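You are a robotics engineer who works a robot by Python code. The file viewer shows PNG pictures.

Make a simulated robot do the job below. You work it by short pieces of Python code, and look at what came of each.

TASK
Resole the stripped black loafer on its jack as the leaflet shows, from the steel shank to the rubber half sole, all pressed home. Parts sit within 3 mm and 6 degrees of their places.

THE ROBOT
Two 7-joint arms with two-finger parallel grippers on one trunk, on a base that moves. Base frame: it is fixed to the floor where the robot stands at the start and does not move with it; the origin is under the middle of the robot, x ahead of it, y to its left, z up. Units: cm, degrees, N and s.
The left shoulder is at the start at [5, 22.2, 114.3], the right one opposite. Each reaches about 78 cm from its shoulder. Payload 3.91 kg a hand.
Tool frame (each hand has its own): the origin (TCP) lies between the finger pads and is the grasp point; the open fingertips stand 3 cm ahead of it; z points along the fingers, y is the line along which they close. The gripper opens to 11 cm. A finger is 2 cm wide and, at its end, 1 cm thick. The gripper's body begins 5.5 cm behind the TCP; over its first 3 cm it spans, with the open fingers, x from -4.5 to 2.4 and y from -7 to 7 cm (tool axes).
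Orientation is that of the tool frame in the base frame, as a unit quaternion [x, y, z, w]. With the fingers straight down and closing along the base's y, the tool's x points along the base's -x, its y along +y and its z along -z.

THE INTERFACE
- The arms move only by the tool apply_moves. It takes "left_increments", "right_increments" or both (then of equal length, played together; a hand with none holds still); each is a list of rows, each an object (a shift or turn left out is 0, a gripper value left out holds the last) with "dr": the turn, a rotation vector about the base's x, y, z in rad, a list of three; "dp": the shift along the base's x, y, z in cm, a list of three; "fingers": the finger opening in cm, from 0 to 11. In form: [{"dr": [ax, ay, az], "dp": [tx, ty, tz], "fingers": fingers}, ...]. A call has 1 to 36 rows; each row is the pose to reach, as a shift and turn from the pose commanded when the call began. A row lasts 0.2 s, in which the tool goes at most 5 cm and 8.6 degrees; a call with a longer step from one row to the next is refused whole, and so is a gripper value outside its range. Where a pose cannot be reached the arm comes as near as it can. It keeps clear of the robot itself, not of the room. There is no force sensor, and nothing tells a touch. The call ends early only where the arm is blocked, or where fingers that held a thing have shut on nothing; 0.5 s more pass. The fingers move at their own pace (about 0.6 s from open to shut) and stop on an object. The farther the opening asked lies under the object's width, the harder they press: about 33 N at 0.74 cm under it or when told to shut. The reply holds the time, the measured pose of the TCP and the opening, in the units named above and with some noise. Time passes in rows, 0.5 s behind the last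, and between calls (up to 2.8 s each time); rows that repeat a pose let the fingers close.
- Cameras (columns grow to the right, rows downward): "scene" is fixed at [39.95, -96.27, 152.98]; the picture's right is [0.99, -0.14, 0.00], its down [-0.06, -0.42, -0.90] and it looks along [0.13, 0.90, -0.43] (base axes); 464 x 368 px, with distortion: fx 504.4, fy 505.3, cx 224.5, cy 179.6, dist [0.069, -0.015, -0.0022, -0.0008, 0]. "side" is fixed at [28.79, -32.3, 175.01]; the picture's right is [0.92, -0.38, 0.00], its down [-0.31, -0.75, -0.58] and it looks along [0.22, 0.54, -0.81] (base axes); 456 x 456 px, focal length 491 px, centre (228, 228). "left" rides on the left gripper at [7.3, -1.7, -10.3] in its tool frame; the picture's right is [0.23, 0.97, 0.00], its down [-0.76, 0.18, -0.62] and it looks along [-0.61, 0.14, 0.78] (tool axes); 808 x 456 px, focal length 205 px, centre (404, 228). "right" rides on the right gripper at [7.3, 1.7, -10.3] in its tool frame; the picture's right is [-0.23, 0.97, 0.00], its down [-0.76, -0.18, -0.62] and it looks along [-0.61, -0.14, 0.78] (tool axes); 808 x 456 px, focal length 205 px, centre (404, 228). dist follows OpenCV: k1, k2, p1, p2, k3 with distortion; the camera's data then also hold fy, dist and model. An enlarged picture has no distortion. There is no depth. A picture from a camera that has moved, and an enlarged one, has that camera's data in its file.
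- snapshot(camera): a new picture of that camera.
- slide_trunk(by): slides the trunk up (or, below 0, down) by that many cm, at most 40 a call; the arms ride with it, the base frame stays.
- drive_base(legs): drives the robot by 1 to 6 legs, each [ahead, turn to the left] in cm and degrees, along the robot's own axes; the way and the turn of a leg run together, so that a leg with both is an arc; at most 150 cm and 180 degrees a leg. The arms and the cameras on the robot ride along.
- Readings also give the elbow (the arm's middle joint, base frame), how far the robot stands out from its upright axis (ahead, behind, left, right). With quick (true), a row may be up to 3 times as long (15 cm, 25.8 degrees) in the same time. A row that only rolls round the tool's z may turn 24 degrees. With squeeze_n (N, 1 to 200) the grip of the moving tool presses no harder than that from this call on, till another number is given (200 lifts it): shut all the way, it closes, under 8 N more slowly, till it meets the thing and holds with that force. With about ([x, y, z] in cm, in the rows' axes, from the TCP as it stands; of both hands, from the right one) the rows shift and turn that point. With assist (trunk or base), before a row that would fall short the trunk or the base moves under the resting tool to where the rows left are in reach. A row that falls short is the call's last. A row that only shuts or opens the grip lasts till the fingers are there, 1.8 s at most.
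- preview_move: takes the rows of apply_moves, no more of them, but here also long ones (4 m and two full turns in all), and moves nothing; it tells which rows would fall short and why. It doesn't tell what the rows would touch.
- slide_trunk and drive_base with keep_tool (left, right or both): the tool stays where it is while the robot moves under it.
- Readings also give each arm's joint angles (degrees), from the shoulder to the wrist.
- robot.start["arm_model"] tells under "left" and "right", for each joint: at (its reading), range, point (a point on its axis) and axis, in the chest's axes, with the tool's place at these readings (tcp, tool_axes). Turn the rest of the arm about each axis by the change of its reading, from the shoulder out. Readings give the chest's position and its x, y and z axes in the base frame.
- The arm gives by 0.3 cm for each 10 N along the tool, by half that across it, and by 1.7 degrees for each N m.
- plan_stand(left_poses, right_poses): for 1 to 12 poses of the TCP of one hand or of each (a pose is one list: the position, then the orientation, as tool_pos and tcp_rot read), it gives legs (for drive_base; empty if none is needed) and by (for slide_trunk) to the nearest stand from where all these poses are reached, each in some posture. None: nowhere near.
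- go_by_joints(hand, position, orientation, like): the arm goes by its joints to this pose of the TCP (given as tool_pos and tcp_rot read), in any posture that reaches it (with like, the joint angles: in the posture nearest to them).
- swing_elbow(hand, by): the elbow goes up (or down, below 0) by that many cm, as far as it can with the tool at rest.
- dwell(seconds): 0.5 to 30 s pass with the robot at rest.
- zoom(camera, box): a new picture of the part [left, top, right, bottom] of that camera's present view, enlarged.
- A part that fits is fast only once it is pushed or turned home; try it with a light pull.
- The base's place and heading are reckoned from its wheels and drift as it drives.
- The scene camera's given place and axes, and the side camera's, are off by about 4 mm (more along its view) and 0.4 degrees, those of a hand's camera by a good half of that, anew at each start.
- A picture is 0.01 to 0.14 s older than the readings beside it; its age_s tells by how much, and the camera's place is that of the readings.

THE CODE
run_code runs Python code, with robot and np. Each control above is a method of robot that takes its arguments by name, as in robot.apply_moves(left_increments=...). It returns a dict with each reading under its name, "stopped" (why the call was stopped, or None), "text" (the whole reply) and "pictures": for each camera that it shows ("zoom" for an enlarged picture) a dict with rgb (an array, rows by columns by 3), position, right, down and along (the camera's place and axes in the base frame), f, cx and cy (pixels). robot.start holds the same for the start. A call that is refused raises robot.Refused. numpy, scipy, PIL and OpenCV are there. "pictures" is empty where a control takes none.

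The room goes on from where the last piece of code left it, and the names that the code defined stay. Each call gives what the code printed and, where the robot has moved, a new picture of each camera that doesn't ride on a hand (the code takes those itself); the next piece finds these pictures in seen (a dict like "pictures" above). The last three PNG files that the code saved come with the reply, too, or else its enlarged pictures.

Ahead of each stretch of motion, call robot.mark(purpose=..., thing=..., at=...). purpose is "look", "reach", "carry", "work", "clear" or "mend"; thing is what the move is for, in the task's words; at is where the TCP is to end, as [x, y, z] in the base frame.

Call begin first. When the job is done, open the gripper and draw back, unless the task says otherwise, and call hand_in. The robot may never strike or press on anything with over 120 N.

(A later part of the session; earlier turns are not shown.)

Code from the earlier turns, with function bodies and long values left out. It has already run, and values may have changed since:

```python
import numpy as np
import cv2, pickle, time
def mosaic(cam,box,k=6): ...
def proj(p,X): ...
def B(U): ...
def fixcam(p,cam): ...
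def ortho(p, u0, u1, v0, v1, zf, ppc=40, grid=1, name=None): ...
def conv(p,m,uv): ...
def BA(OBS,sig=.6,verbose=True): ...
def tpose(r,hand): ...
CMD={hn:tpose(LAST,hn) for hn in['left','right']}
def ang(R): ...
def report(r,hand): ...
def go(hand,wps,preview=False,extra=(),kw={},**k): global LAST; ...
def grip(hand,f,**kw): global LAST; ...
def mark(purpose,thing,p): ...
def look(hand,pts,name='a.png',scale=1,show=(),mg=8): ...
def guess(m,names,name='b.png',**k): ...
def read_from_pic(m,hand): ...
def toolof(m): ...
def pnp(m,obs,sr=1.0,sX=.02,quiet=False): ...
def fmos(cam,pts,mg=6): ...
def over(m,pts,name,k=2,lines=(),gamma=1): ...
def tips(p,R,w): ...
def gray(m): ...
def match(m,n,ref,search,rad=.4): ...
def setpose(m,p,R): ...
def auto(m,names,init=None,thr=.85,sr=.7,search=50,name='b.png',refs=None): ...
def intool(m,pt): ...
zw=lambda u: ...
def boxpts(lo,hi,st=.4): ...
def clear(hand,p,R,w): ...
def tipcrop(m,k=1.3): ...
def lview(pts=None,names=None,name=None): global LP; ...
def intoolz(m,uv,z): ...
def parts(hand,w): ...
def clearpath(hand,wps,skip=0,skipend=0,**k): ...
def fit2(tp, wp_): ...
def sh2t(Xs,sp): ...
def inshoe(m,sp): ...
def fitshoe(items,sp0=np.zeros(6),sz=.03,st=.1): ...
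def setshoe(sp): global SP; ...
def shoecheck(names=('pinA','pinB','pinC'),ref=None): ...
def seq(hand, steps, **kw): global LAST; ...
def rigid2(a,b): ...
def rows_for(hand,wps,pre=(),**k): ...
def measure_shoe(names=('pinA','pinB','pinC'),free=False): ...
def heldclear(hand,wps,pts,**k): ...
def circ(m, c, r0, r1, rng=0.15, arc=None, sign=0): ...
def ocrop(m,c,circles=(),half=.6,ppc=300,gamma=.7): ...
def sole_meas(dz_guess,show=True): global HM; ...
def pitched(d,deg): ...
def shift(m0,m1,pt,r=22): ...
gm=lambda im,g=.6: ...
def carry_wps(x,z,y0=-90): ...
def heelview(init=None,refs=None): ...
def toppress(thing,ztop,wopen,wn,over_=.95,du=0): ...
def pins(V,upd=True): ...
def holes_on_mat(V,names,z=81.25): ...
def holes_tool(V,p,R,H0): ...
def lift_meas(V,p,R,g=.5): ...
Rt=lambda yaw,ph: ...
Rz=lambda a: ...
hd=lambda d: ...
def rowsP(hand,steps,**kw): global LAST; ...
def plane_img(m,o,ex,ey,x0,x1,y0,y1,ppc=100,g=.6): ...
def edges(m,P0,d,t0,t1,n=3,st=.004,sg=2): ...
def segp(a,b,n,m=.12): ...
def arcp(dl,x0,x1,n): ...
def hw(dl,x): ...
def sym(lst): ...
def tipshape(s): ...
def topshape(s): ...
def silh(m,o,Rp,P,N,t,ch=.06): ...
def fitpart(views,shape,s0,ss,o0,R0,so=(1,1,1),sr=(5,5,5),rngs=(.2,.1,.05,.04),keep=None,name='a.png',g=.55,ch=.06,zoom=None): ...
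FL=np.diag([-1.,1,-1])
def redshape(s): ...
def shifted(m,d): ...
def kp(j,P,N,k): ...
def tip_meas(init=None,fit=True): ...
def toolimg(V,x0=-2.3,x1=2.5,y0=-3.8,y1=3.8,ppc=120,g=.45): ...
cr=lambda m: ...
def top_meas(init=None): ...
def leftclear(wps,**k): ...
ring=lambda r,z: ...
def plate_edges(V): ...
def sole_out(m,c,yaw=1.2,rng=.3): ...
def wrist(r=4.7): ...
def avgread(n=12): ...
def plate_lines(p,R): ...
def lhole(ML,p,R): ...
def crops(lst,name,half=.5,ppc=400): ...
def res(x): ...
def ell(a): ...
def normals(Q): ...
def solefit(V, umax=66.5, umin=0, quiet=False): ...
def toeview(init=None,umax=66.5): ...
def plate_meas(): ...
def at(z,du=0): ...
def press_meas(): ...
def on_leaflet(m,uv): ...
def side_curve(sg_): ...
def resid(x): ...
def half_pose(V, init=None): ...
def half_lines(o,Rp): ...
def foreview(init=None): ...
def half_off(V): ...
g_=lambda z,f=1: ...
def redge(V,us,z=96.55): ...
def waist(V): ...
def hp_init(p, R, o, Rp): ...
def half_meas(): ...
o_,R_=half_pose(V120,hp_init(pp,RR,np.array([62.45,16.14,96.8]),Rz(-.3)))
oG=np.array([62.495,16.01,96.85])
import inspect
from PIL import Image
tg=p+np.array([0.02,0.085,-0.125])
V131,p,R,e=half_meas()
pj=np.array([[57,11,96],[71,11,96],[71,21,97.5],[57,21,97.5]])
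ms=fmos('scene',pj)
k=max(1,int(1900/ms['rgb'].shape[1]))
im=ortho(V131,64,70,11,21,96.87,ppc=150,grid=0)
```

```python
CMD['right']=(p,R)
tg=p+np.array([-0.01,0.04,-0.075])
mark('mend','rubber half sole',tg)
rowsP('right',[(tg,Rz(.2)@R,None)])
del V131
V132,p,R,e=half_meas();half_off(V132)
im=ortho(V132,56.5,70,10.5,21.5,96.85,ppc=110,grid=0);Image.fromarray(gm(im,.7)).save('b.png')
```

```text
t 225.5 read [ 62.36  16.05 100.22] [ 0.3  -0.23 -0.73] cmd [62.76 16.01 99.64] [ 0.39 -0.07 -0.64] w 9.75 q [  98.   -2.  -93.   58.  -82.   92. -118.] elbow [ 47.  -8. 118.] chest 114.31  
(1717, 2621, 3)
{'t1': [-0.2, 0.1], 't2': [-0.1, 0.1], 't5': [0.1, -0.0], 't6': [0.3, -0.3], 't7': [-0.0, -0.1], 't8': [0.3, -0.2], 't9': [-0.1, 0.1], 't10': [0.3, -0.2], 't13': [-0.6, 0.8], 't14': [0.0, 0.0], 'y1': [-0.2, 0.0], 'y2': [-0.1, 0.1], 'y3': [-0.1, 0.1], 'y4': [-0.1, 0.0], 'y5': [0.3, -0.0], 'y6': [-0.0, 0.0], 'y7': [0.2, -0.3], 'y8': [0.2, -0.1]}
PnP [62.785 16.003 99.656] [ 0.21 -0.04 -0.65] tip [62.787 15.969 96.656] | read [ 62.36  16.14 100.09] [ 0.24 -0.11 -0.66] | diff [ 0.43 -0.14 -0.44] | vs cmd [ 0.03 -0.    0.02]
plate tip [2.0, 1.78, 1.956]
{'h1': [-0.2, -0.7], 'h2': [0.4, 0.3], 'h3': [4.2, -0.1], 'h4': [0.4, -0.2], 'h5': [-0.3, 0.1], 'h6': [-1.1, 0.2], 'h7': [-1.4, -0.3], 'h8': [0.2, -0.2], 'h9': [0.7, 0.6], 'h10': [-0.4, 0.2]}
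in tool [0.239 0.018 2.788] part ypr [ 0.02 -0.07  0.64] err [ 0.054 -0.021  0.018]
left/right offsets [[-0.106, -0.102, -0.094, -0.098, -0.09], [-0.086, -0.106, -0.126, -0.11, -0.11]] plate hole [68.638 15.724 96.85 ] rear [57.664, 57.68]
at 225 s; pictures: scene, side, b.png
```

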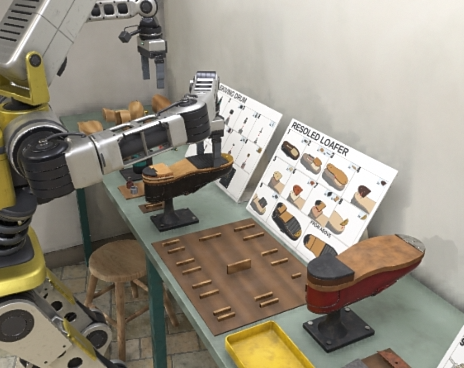

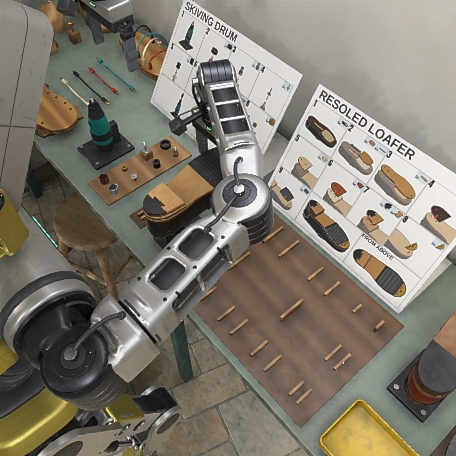

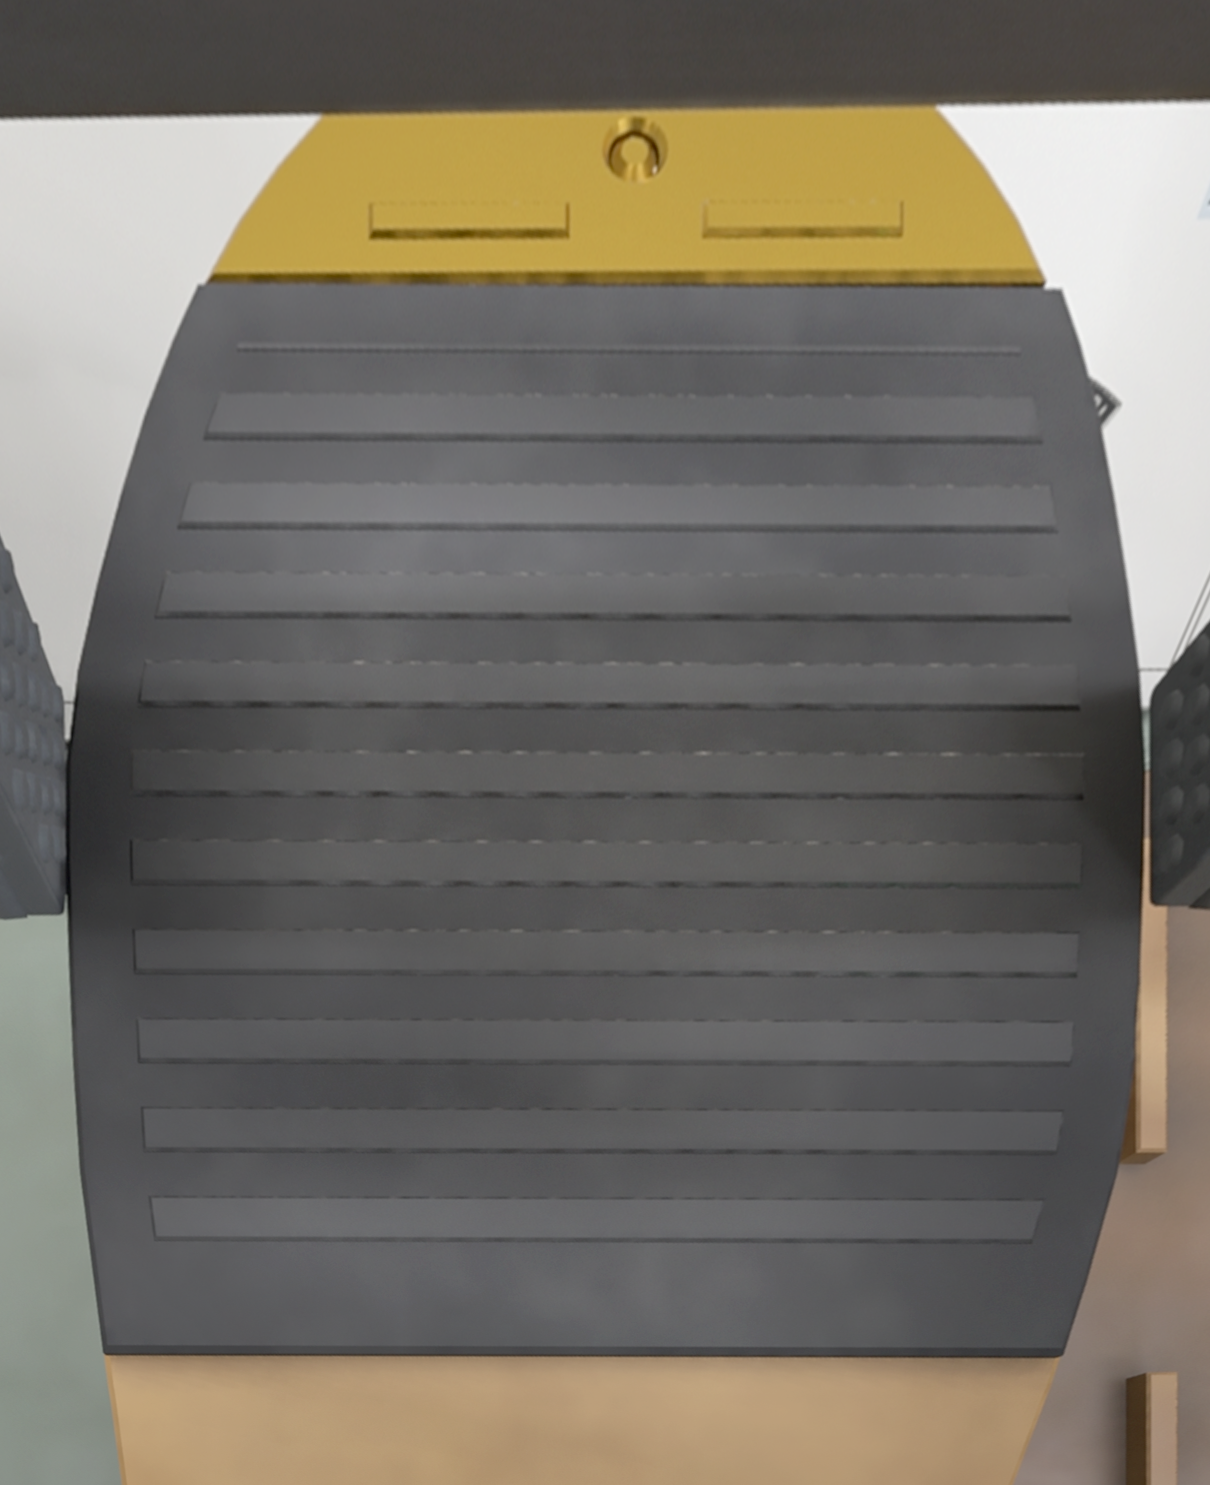

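```python
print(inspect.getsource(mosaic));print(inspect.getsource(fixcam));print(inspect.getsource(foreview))
mL=fixcam(mosaic('side',[345,238,415,305]),'side');print(mL['rgb'].shape)
def leafpt(v,s): 
    v=np.asarray(v,float);s=np.asarray(s,float)
    return np.stack([73.8+s*np.sin(np.radians(30)),v,ZT+s*np.cos(np.radians(30))],-1)
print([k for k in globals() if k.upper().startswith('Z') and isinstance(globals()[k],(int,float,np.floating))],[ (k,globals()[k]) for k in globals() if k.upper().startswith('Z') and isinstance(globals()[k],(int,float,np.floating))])
```

```text
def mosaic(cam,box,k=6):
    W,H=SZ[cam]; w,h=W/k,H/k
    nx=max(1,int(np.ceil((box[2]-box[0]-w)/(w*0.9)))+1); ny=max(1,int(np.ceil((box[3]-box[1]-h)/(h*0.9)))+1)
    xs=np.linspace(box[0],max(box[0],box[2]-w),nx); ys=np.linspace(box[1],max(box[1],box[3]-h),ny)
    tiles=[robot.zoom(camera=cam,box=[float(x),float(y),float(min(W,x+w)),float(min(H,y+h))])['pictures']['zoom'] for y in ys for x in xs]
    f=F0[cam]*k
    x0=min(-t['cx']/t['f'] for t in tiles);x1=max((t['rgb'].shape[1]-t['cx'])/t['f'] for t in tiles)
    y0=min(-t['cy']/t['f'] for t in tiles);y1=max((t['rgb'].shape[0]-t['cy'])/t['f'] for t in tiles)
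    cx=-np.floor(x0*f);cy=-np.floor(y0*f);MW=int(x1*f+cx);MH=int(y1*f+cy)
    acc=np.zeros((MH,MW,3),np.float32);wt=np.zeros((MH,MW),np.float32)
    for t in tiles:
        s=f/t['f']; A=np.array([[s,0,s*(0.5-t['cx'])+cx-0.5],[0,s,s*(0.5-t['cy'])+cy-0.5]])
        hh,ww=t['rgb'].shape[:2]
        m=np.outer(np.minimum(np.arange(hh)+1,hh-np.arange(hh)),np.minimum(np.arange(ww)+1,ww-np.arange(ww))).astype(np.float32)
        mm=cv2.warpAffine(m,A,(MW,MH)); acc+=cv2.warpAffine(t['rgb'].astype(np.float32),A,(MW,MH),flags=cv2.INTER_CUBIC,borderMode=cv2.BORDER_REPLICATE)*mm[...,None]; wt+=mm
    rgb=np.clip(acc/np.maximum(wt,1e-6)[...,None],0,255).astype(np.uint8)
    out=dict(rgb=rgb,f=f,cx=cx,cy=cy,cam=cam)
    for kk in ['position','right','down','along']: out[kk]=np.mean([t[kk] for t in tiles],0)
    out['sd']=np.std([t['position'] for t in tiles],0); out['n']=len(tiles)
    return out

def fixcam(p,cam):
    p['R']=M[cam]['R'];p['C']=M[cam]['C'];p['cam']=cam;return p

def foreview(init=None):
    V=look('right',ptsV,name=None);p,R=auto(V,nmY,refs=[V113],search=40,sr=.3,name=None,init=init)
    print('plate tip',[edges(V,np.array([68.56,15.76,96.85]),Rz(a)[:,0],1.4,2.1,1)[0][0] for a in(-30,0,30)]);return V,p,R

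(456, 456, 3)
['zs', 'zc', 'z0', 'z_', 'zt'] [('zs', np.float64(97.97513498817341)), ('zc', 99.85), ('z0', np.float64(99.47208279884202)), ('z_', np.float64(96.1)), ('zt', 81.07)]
at 225 s; pictures: 2995_zoom.png
```

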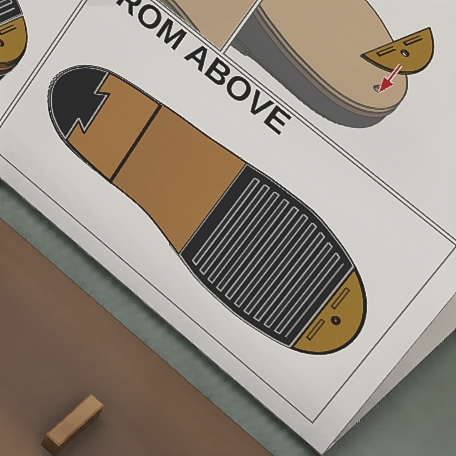

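```python
ZT=80.
def hitleaf(m,px):
    d=np.array([(px[0]-m['cx'])/m['f'],(px[1]-m['cy'])/m['f'],1.])
    from scipy.optimize import least_squares
    return least_squares(lambda x:proj(m,B(leafpt(x[0],x[1])))-np.array(px),[0,4]).x
a=hitleaf(mL,(55,80));b=hitleaf(mL,(358,340));print(a,b)
def rectleaf(m,v0,v1,s0,s1,ppc):
    vs=v1-(np.arange(int((v1-v0)*ppc))+.5)/ppc;ss=s1-(np.arange(int((s1-s0)*ppc))+.5)/ppc
    Vv,S=np.meshgrid(vs,ss);uv=proj(m,B(leafpt(Vv,S))).astype(np.float32)-.5
    return cv2.remap(m['rgb'],uv[...,0],uv[...,1],cv2.INTER_CUBIC)
sm=(a[1]+b[1])/2
acc=[]
for i in range(6):
    mm=fixcam(mosaic('side',[345+i*.37,238+i*.29,415+i*.37,305+i*.29]),'side');acc.append(rectleaf(mm,b[0]-1,a[0]+1,sm-3.5,sm+3.5,110).astype(float))
imL=np.mean(acc,0).astype(np.uint8);print(imL.shape);Image.fromarray(imL).save('a.png')
mR=mosaic('right',[190,235,275,285]);mR['R']=V132['R'];mR['C']=V132['C']
imR=rectleaf(mR,b[0]-1,a[0]+1,sm-3.5,sm+3.5,110);Image.fromarray(imR).save('b.png')
```

```text
[-13.7908031    4.61796918] [-27.62682355   4.42967852]
(769, 1741, 3)
at 225 s; pictures: a.png, b.png
```

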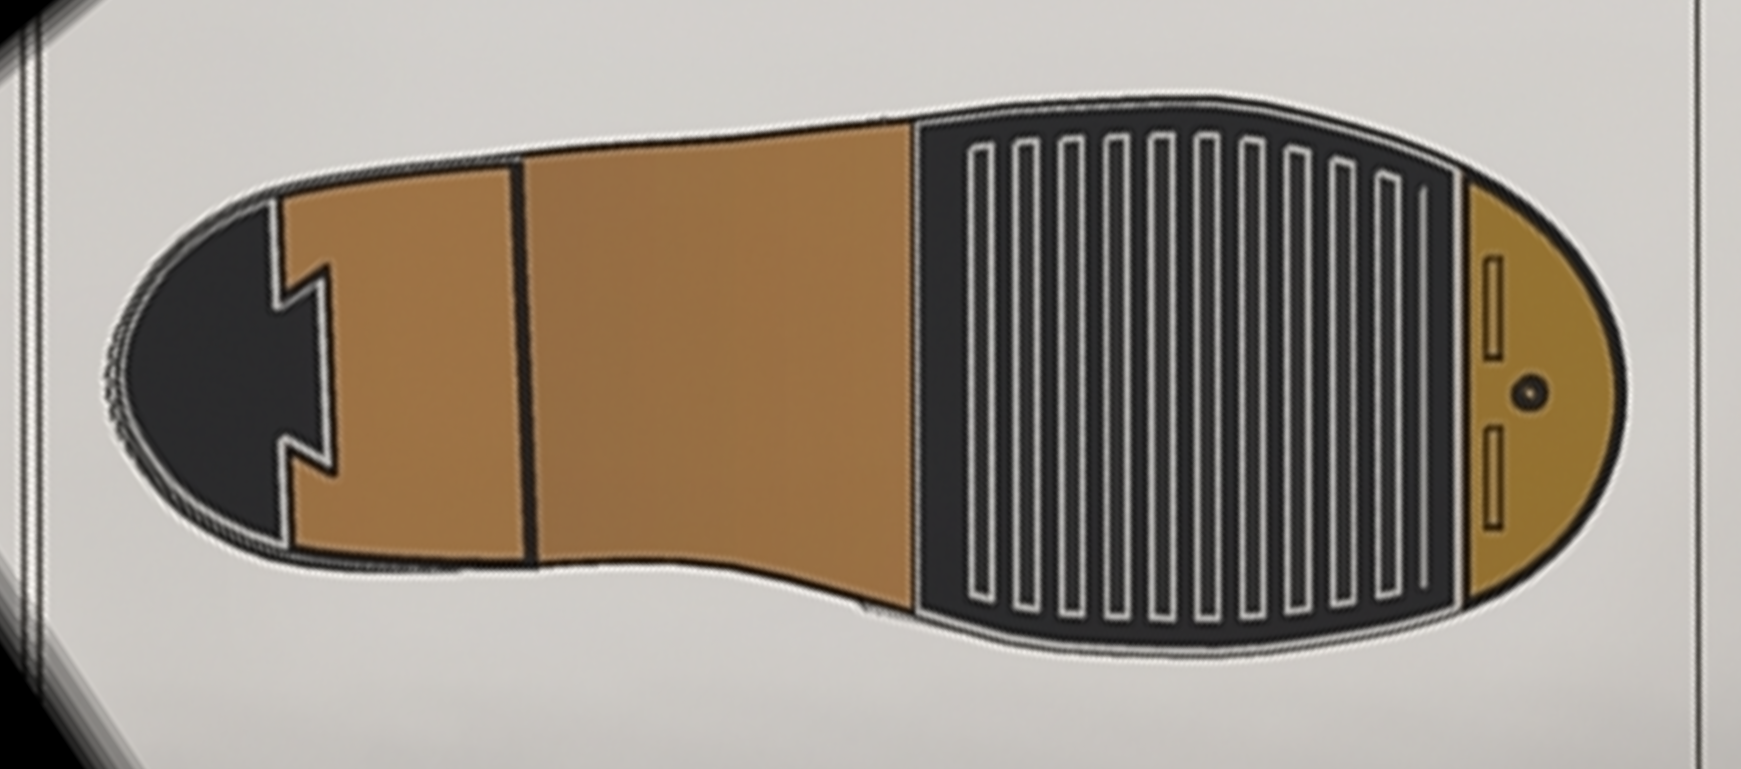

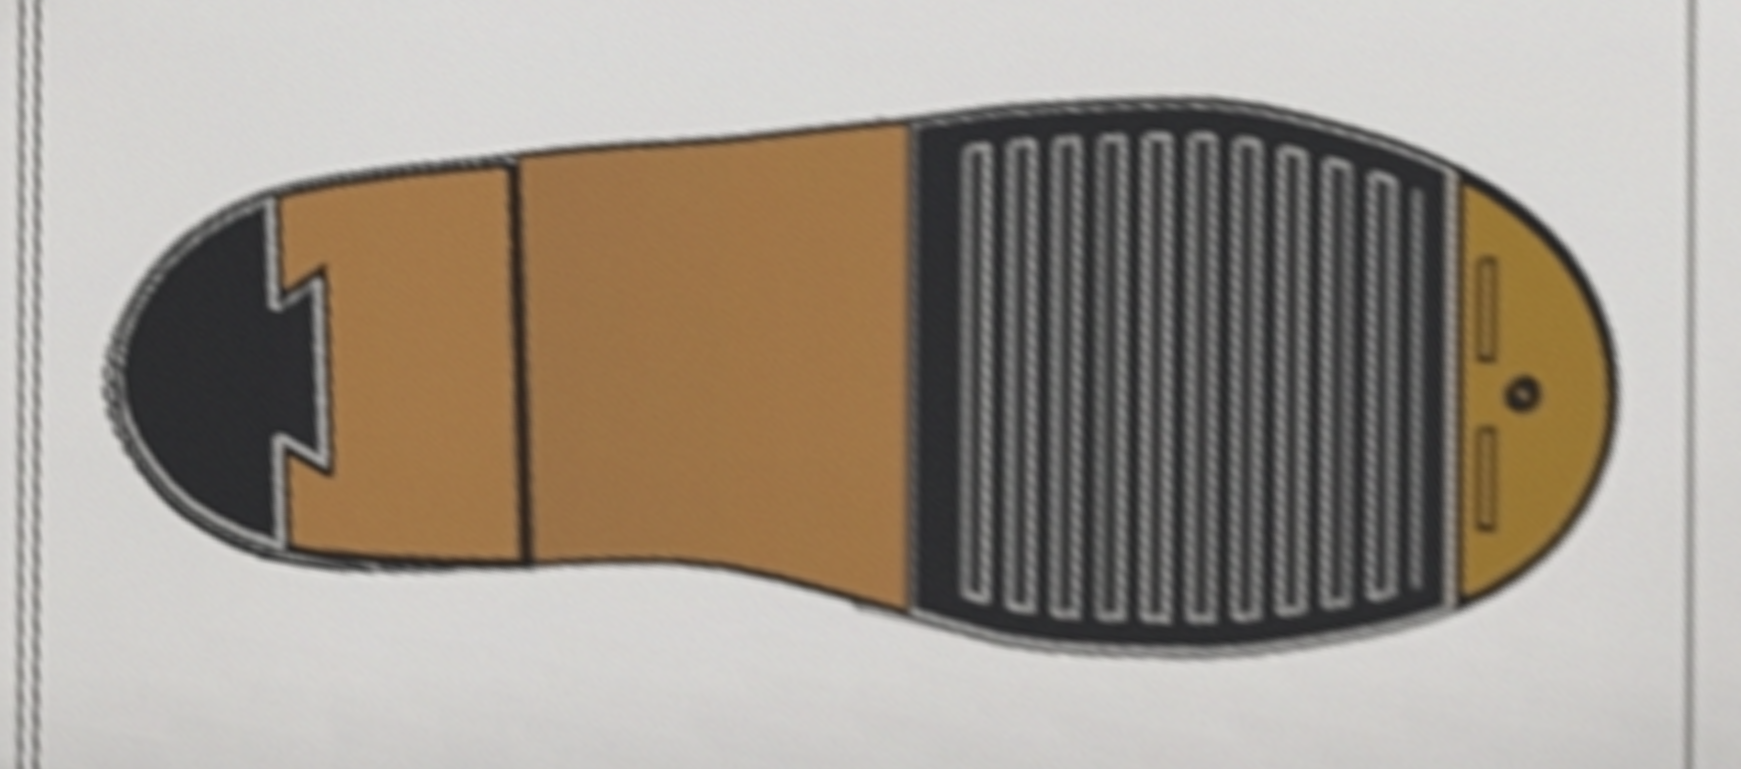

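```python
CMD['right']=(p,R)
o_last=oG+e
q=np.array([62.45,16.1,0.])
mark('work','rubber half sole',at(99.85))
seq('right',[(p,10.6),(np.array([p[0]-.1,p[1]+.05,100.3]),10.6),(at(100.55),3.6),(at(100.5),3.6)],squeeze_n=200)
del V132
V133,p,R=foreview()
o_,R_=half_pose(V133,hp_init(p,R,o_last,Rz(0.1)));print('err',(p+R@o_-oG).round(3),ang(R@R_@FL));half_off(V133)
```

```text
t 227.0 read [ 62.15  16.22 100.86] [ 0.55 -0.01 -0.7 ] cmd [ 62.45  16.1  100.5 ] [ 0.21 -0.04 -0.65] w 3.65 q [  98.   -2.  -92.   59.  -82.   93. -118.] elbow [ 47.  -8. 119.] chest 114.3  
(1699, 2527, 3)
{'t1': [-0.1, -0.0], 't2': [-0.0, 0.1], 't5': [0.1, 0.0], 't6': [0.1, 0.0], 't7': [0.0, -0.1], 't8': [0.1, -0.1], 't9': [-0.2, 0.2], 't10': [0.3, -0.2], 't13': [-0.1, 0.4], 't14': [-0.0, 0.1], 'y1': [0.1, -0.1], 'y2': [-0.2, 0.0], 'y3': [-0.1, -0.0], 'y4': [-0.2, 0.0], 'y5': [0.1, -0.0], 'y6': [0.0, 0.1], 'y7': [0.1, -0.1], 'y8': [0.1, -0.1]}
PnP [ 62.462  16.139 100.423] [ 0.52 -0.04 -0.58] tip [62.464 16.108 97.423] | read [ 62.11  16.34 100.92] [ 0.57 -0.09 -0.62] | diff [ 0.35 -0.2  -0.5 ] | vs cmd [ 0.01  0.04 -0.08]
plate tip [1.716, 1.468, 1.84]
too few {'h7': array([1215.0931301, 1070.5354037])}
Traceback (most recent call last):
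  File "code215", line 8, in <module>
    o_,R_=half_pose(V133,hp_init(p,R,o_last,Rz(0.1)));print('err',(p+R@o_-oG).round(3),ang(R@R_@FL));half_off(V133)
          ~~~~~~~~~^^^^^^^^^^^^^^^^^^^^^^^^^^^^^^^^^^
  File "code187", line 8, in half_pose
    return out[1].T@(oH-out[0]),out[1].T@RHp
           ~~~^^^
TypeError: 'NoneType' object is not subscriptable
at 227 s; pictures: scene, side, 3021_zoom.png, 3022_zoom.png, 3023_zoom.png
```

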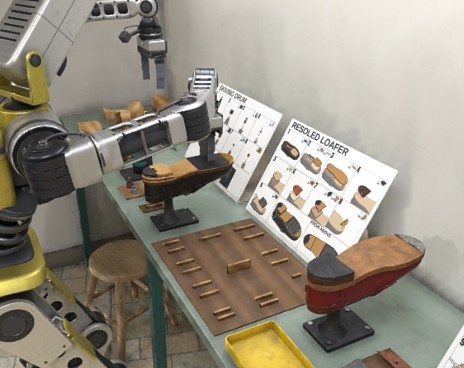

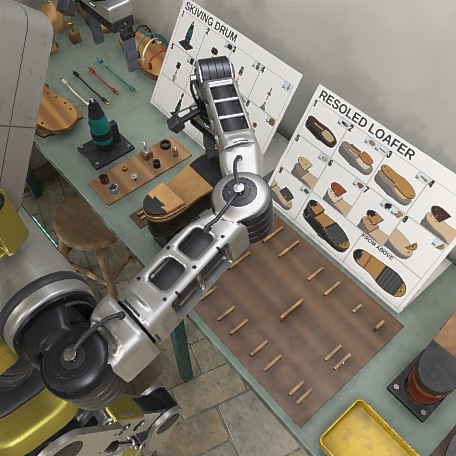

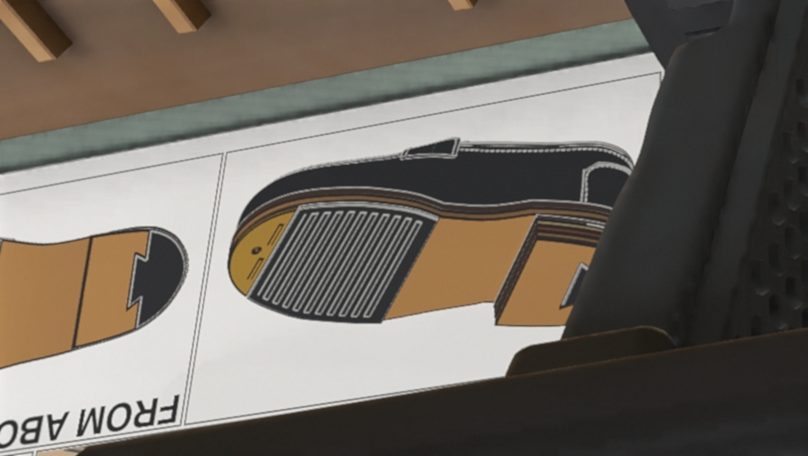

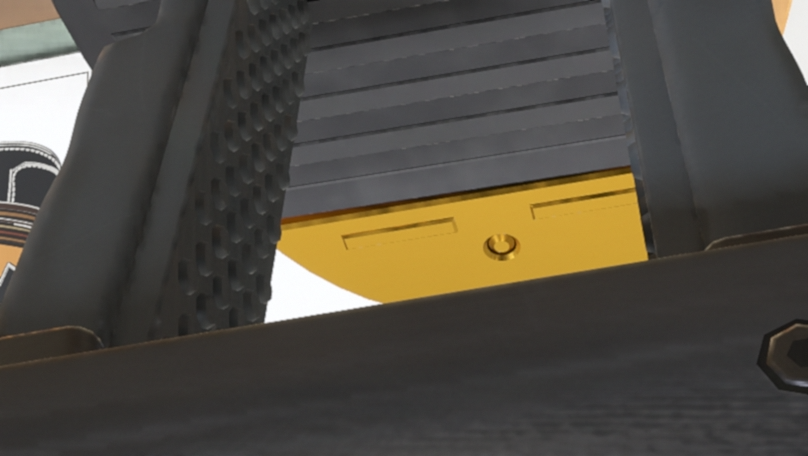

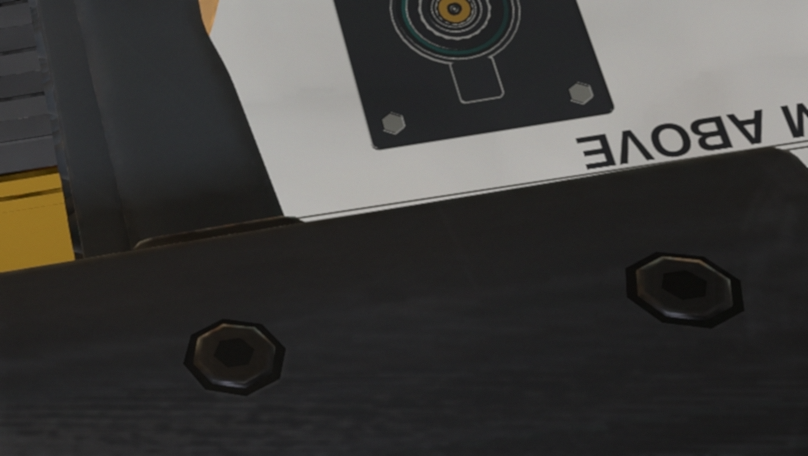

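```python
half_off(V133)
im=ortho(V133,56.5,70,10.5,21.5,96.85,ppc=110,grid=0);Image.fromarray(gm(im,.7)).save('b.png')
ms=fmos('scene',pj);over(ms,[],'a.png',4,gamma=.6)
```

```text
left/right offsets [[-0.114, -0.122, -0.114, -0.118, -0.122], [-0.102, 0.038, 0.018, 0.194, -0.15]] plate hole [68.635 15.718 96.85 ] rear [57.596, 57.668]
at 227 s; pictures: b.png, a.png
```

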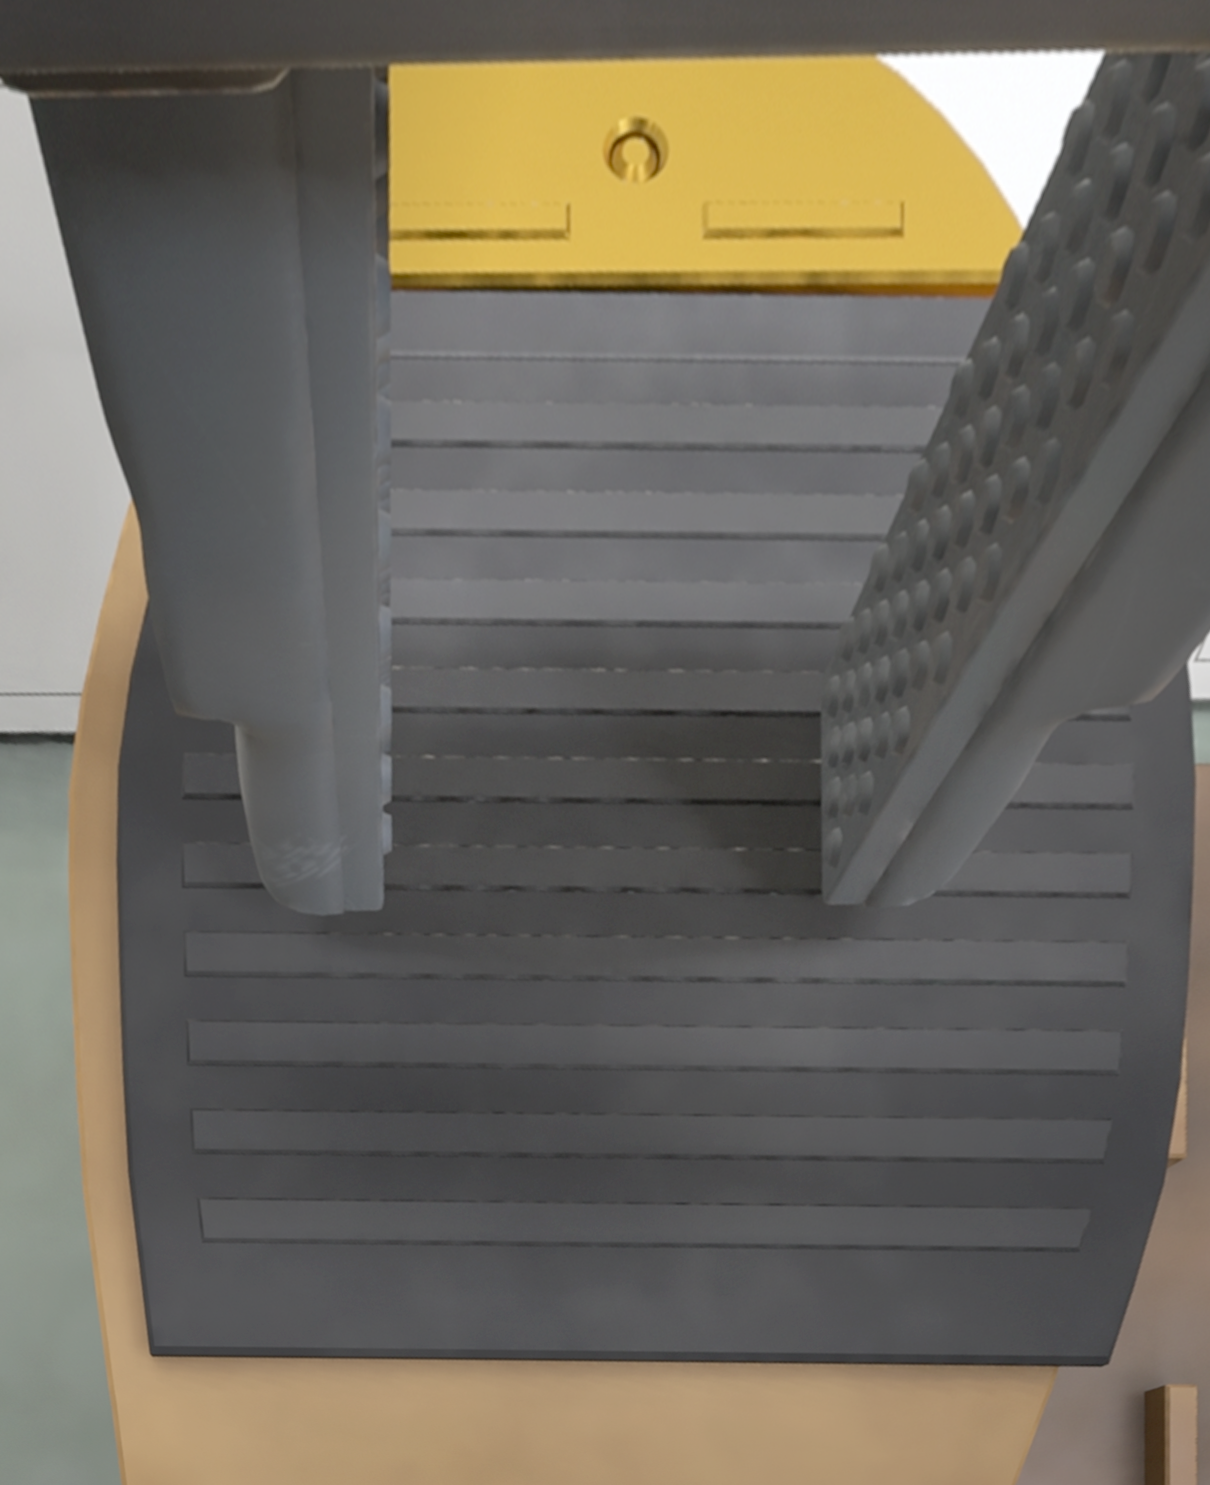

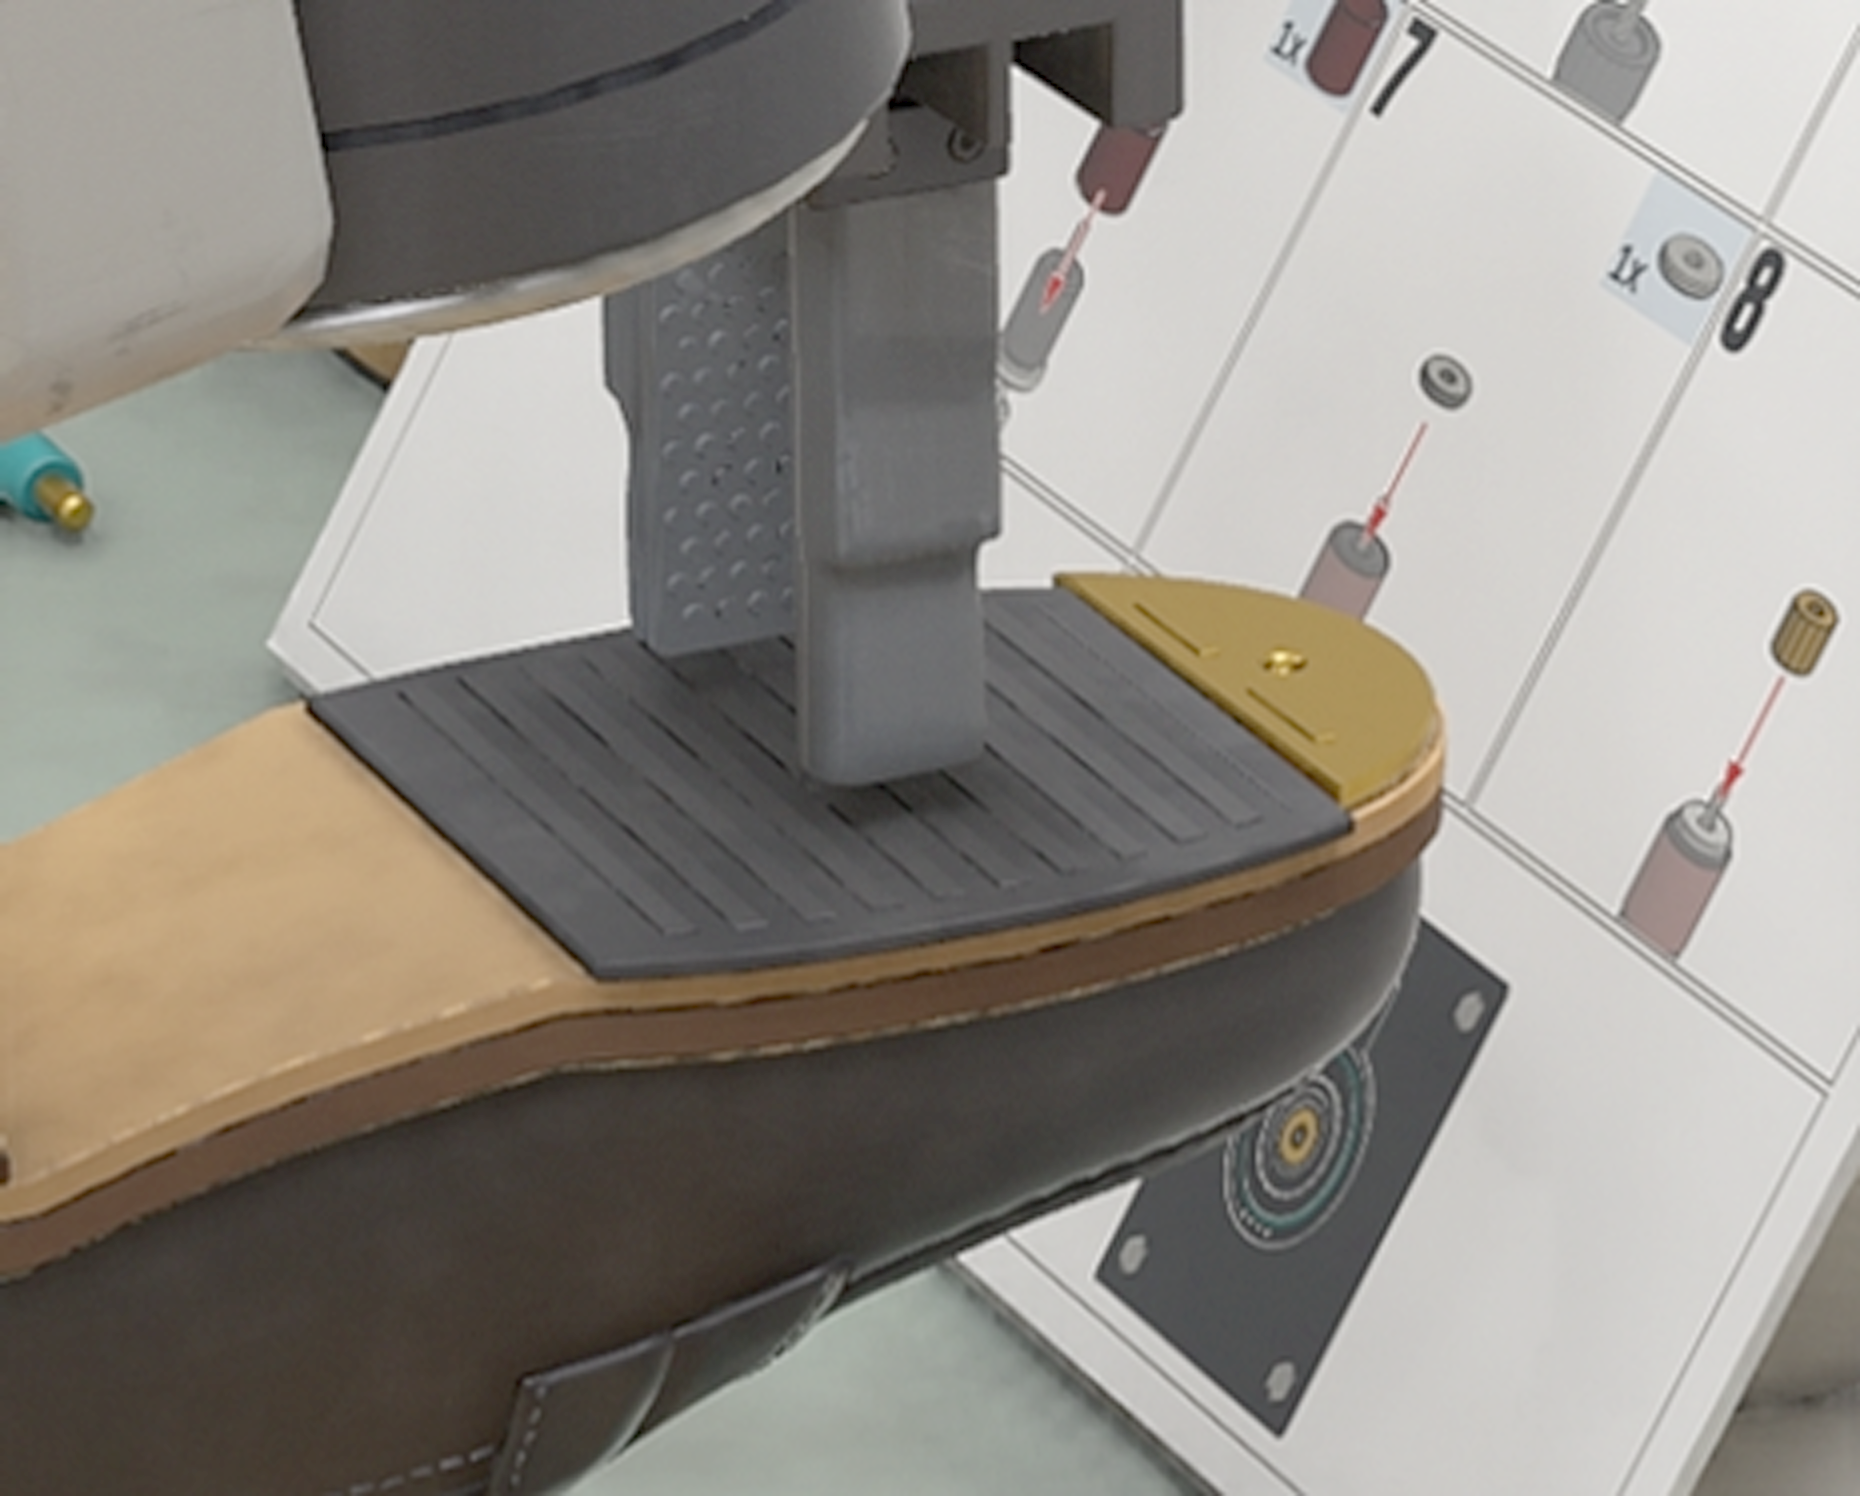

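```python
o_,R_=half_pose(V133,hp_init(p,R,o_last+np.array([-.05,-.45,0]),Rz(-0.3)));e=p+R@o_-oG;print('err',e.round(3),ang(R@R_@FL))
CMD['right']=(p,R)
q=np.array([62.70,15.78,0.]);Rt=Rz(.15)@R
mark('mend','rubber half sole',at(99.7))
rowsP('right',[(np.array([62.58,15.96,100.42]),Rt,11),(at(100.36),Rt,11),(at(100.1),Rt,11),(at(99.72),Rt,11)])
del V133
V134,p,R=foreview()
o_,R_=half_pose(V134,hp_init(p,R,oG+e,Rz(-0.3)));e=p+R@o_-oG;print('in tool',o_.round(3),'err',e.round(3),ang(R@R_@FL))
im=ortho(V134,56.5,70,9.5,22.5,96.85,ppc=100,grid=0);Image.fromarray(gm(im,.7)).save('b.png')
```

```text
{'h1': [0.1, -0.0], 'h2': [0.2, 0.0], 'h5': [0.2, -0.1], 'h7': [-0.3, -0.1], 'h8': [-0.2, 0.1]}
err [-0.002 -0.48   0.023] [-0.4   0.01  0.61]
t 228.1 read [ 62.47  15.97 100.13] [ 0.55 -0.01 -0.7 ] cmd [62.7  15.78 99.72] [ 0.67 -0.04 -0.58] w 11.01 q [  98.   -2.  -93.   59.  -82.   92. -119.] elbow [ 47.  -8. 118.] chest 114.3  
(1718, 2637, 3)
{'t1': [-0.2, 0.1], 't2': [-0.0, -0.0], 't5': [0.1, 0.1], 't6': [0.1, -0.1], 't7': [-0.1, -0.0], 't8': [0.3, -0.2], 't9': [-0.1, 0.2], 't10': [0.2, -0.1], 't13': [-0.2, 0.4], 't14': [-0.0, 0.0], 'y1': [0.1, -0.0], 'y2': [-0.1, 0.0], 'y3': [-0.1, 0.0], 'y4': [-0.2, 0.0], 'y5': [0.2, -0.1], 'y6': [0.1, -0.0], 'y8': [0.0, -0.0]}
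PnP [62.794 15.787 99.82 ] [ 0.52 -0.05 -0.59] tip [62.797 15.756 96.82 ] | read [ 62.35  15.93 100.32] [ 0.57 -0.08 -0.67] | diff [ 0.44 -0.14 -0.5 ] | vs cmd [0.09 0.01 0.1 ]
plate tip [1.876, 1.436, 1.972]
{'h1': [0.1, -0.8], 'h2': [-0.3, 0.3], 'h3': [4.5, 0.1], 'h4': [0.3, -0.0], 'h5': [0.3, 0.0], 'h6': [-1.1, 0.2], 'h7': [-1.3, -0.3], 'h8': [-0.0, -0.1], 'h9': [2.3, 0.3], 'h10': [-0.8, 0.1]}
in tool [ 0.294 -0.221  2.979] err [ 0.01  -0.477 -0.006] [-0.41  0.18  0.62]
at 228 s; pictures: scene, side, b.png
```

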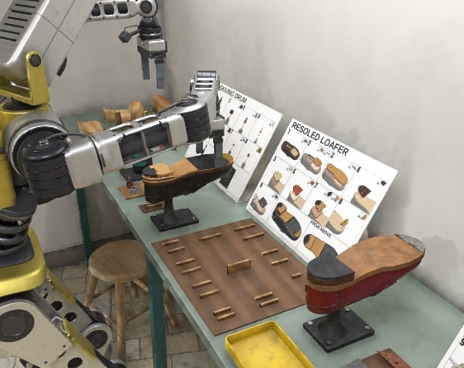

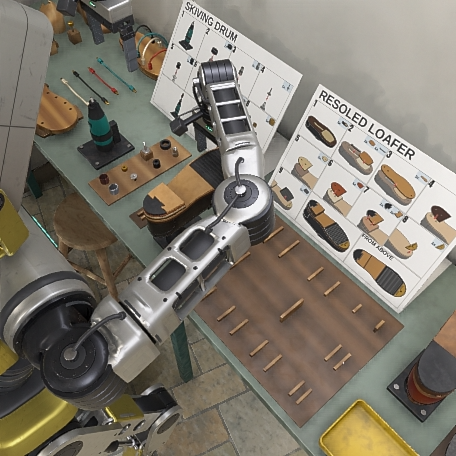

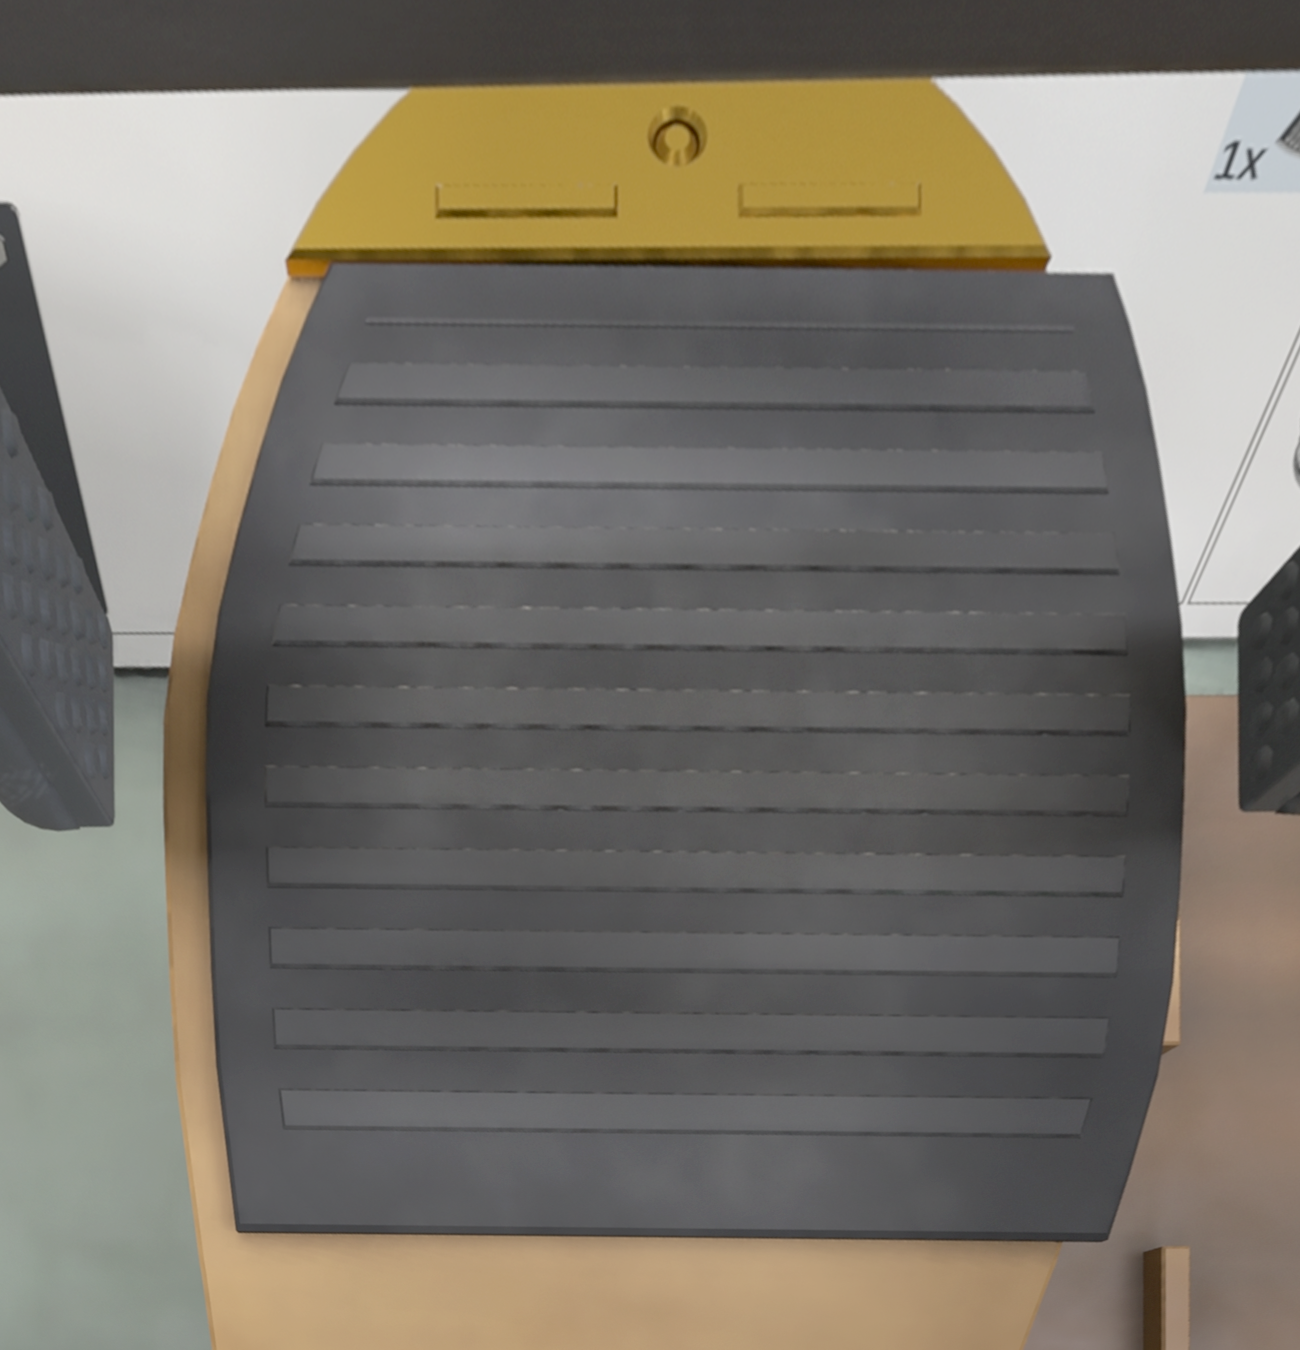

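```python
CMD['right']=(p,R)
tg=p+np.array([0.0,0.22,-0.17])
mark('mend','rubber half sole',tg)
seq('right',[(tg,None),(tg,9.2)],squeeze_n=2)
del V134
V135,p,R=foreview()
o_,R_=half_pose(V135,hp_init(p,R,np.array([oG[0],p[1]-.02,oG[2]]),Rz(0)));e=p+R@o_-oG;print('in tool',o_.round(3),'err',e.round(3),ang(R@R_@FL));half_off(V135)
im=ortho(V135,56.5,70,9.5,22.5,96.85,ppc=100,grid=0);Image.fromarray(gm(im,.7)).save('b.png')
```

```text
t 230.0 read [62.34 16.06 99.88] [ 0.53 -0.14 -0.6 ] cmd [62.79 16.01 99.65] [ 0.52 -0.05 -0.59] w 9.75 q [  97.   -2.  -93.   59.  -82.   92. -118.] elbow [ 47.  -8. 118.] chest 114.3  
(1734, 2658, 3)
{'t1': [-0.2, 0.1], 't2': [-0.1, 0.1], 't5': [0.2, -0.1], 't6': [0.2, -0.2], 't7': [-0.1, 0.0], 't8': [0.4, -0.3], 't9': [-0.2, 0.2], 't10': [0.6, 0.1], 't13': [-0.6, 0.7], 't14': [0.0, -0.0], 'y1': [-0.1, -0.1], 'y2': [-0.2, -0.0], 'y3': [-0.1, -0.0], 'y4': [-0.2, -0.0], 'y5': [0.2, -0.0], 'y6': [0.1, 0.1], 'y7': [0.1, -0.2], 'y8': [0.1, -0.1]}
PnP [62.768 16.052 99.52 ] [ 0.51 -0.13 -0.51] tip [62.775 16.026 96.52 ] | read [ 62.46  16.34 100.04] [ 0.57 -0.15 -0.64] | diff [ 0.31 -0.29 -0.52] | vs cmd [-0.03  0.05 -0.13]
plate tip [1.624, 1.924, 1.78]
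{'h1': [0.1, -0.5], 'h2': [0.3, 0.3], 'h3': [0.1, 0.1], 'h4': [0.1, -0.2], 'h5': [-0.1, 0.1], 'h6': [-0.7, 0.1], 'h7': [-1.6, -0.1], 'h8': [0.1, -0.0], 'h9': [2.4, 0.0], 'h10': [-0.1, 0.1]}
in tool [0.343 0.018 2.654] err [-0.064  0.033  0.014] [ 0.1  -0.14  0.47]
left/right offsets [[-0.046, -0.05, -0.042, -0.042, -0.038], [-0.066, -0.074, -0.094, -0.066, -0.038]] plate hole [68.623 15.715 96.85 ] rear [57.556, 57.556]
at 230 s; pictures: scene, side, b.png
```

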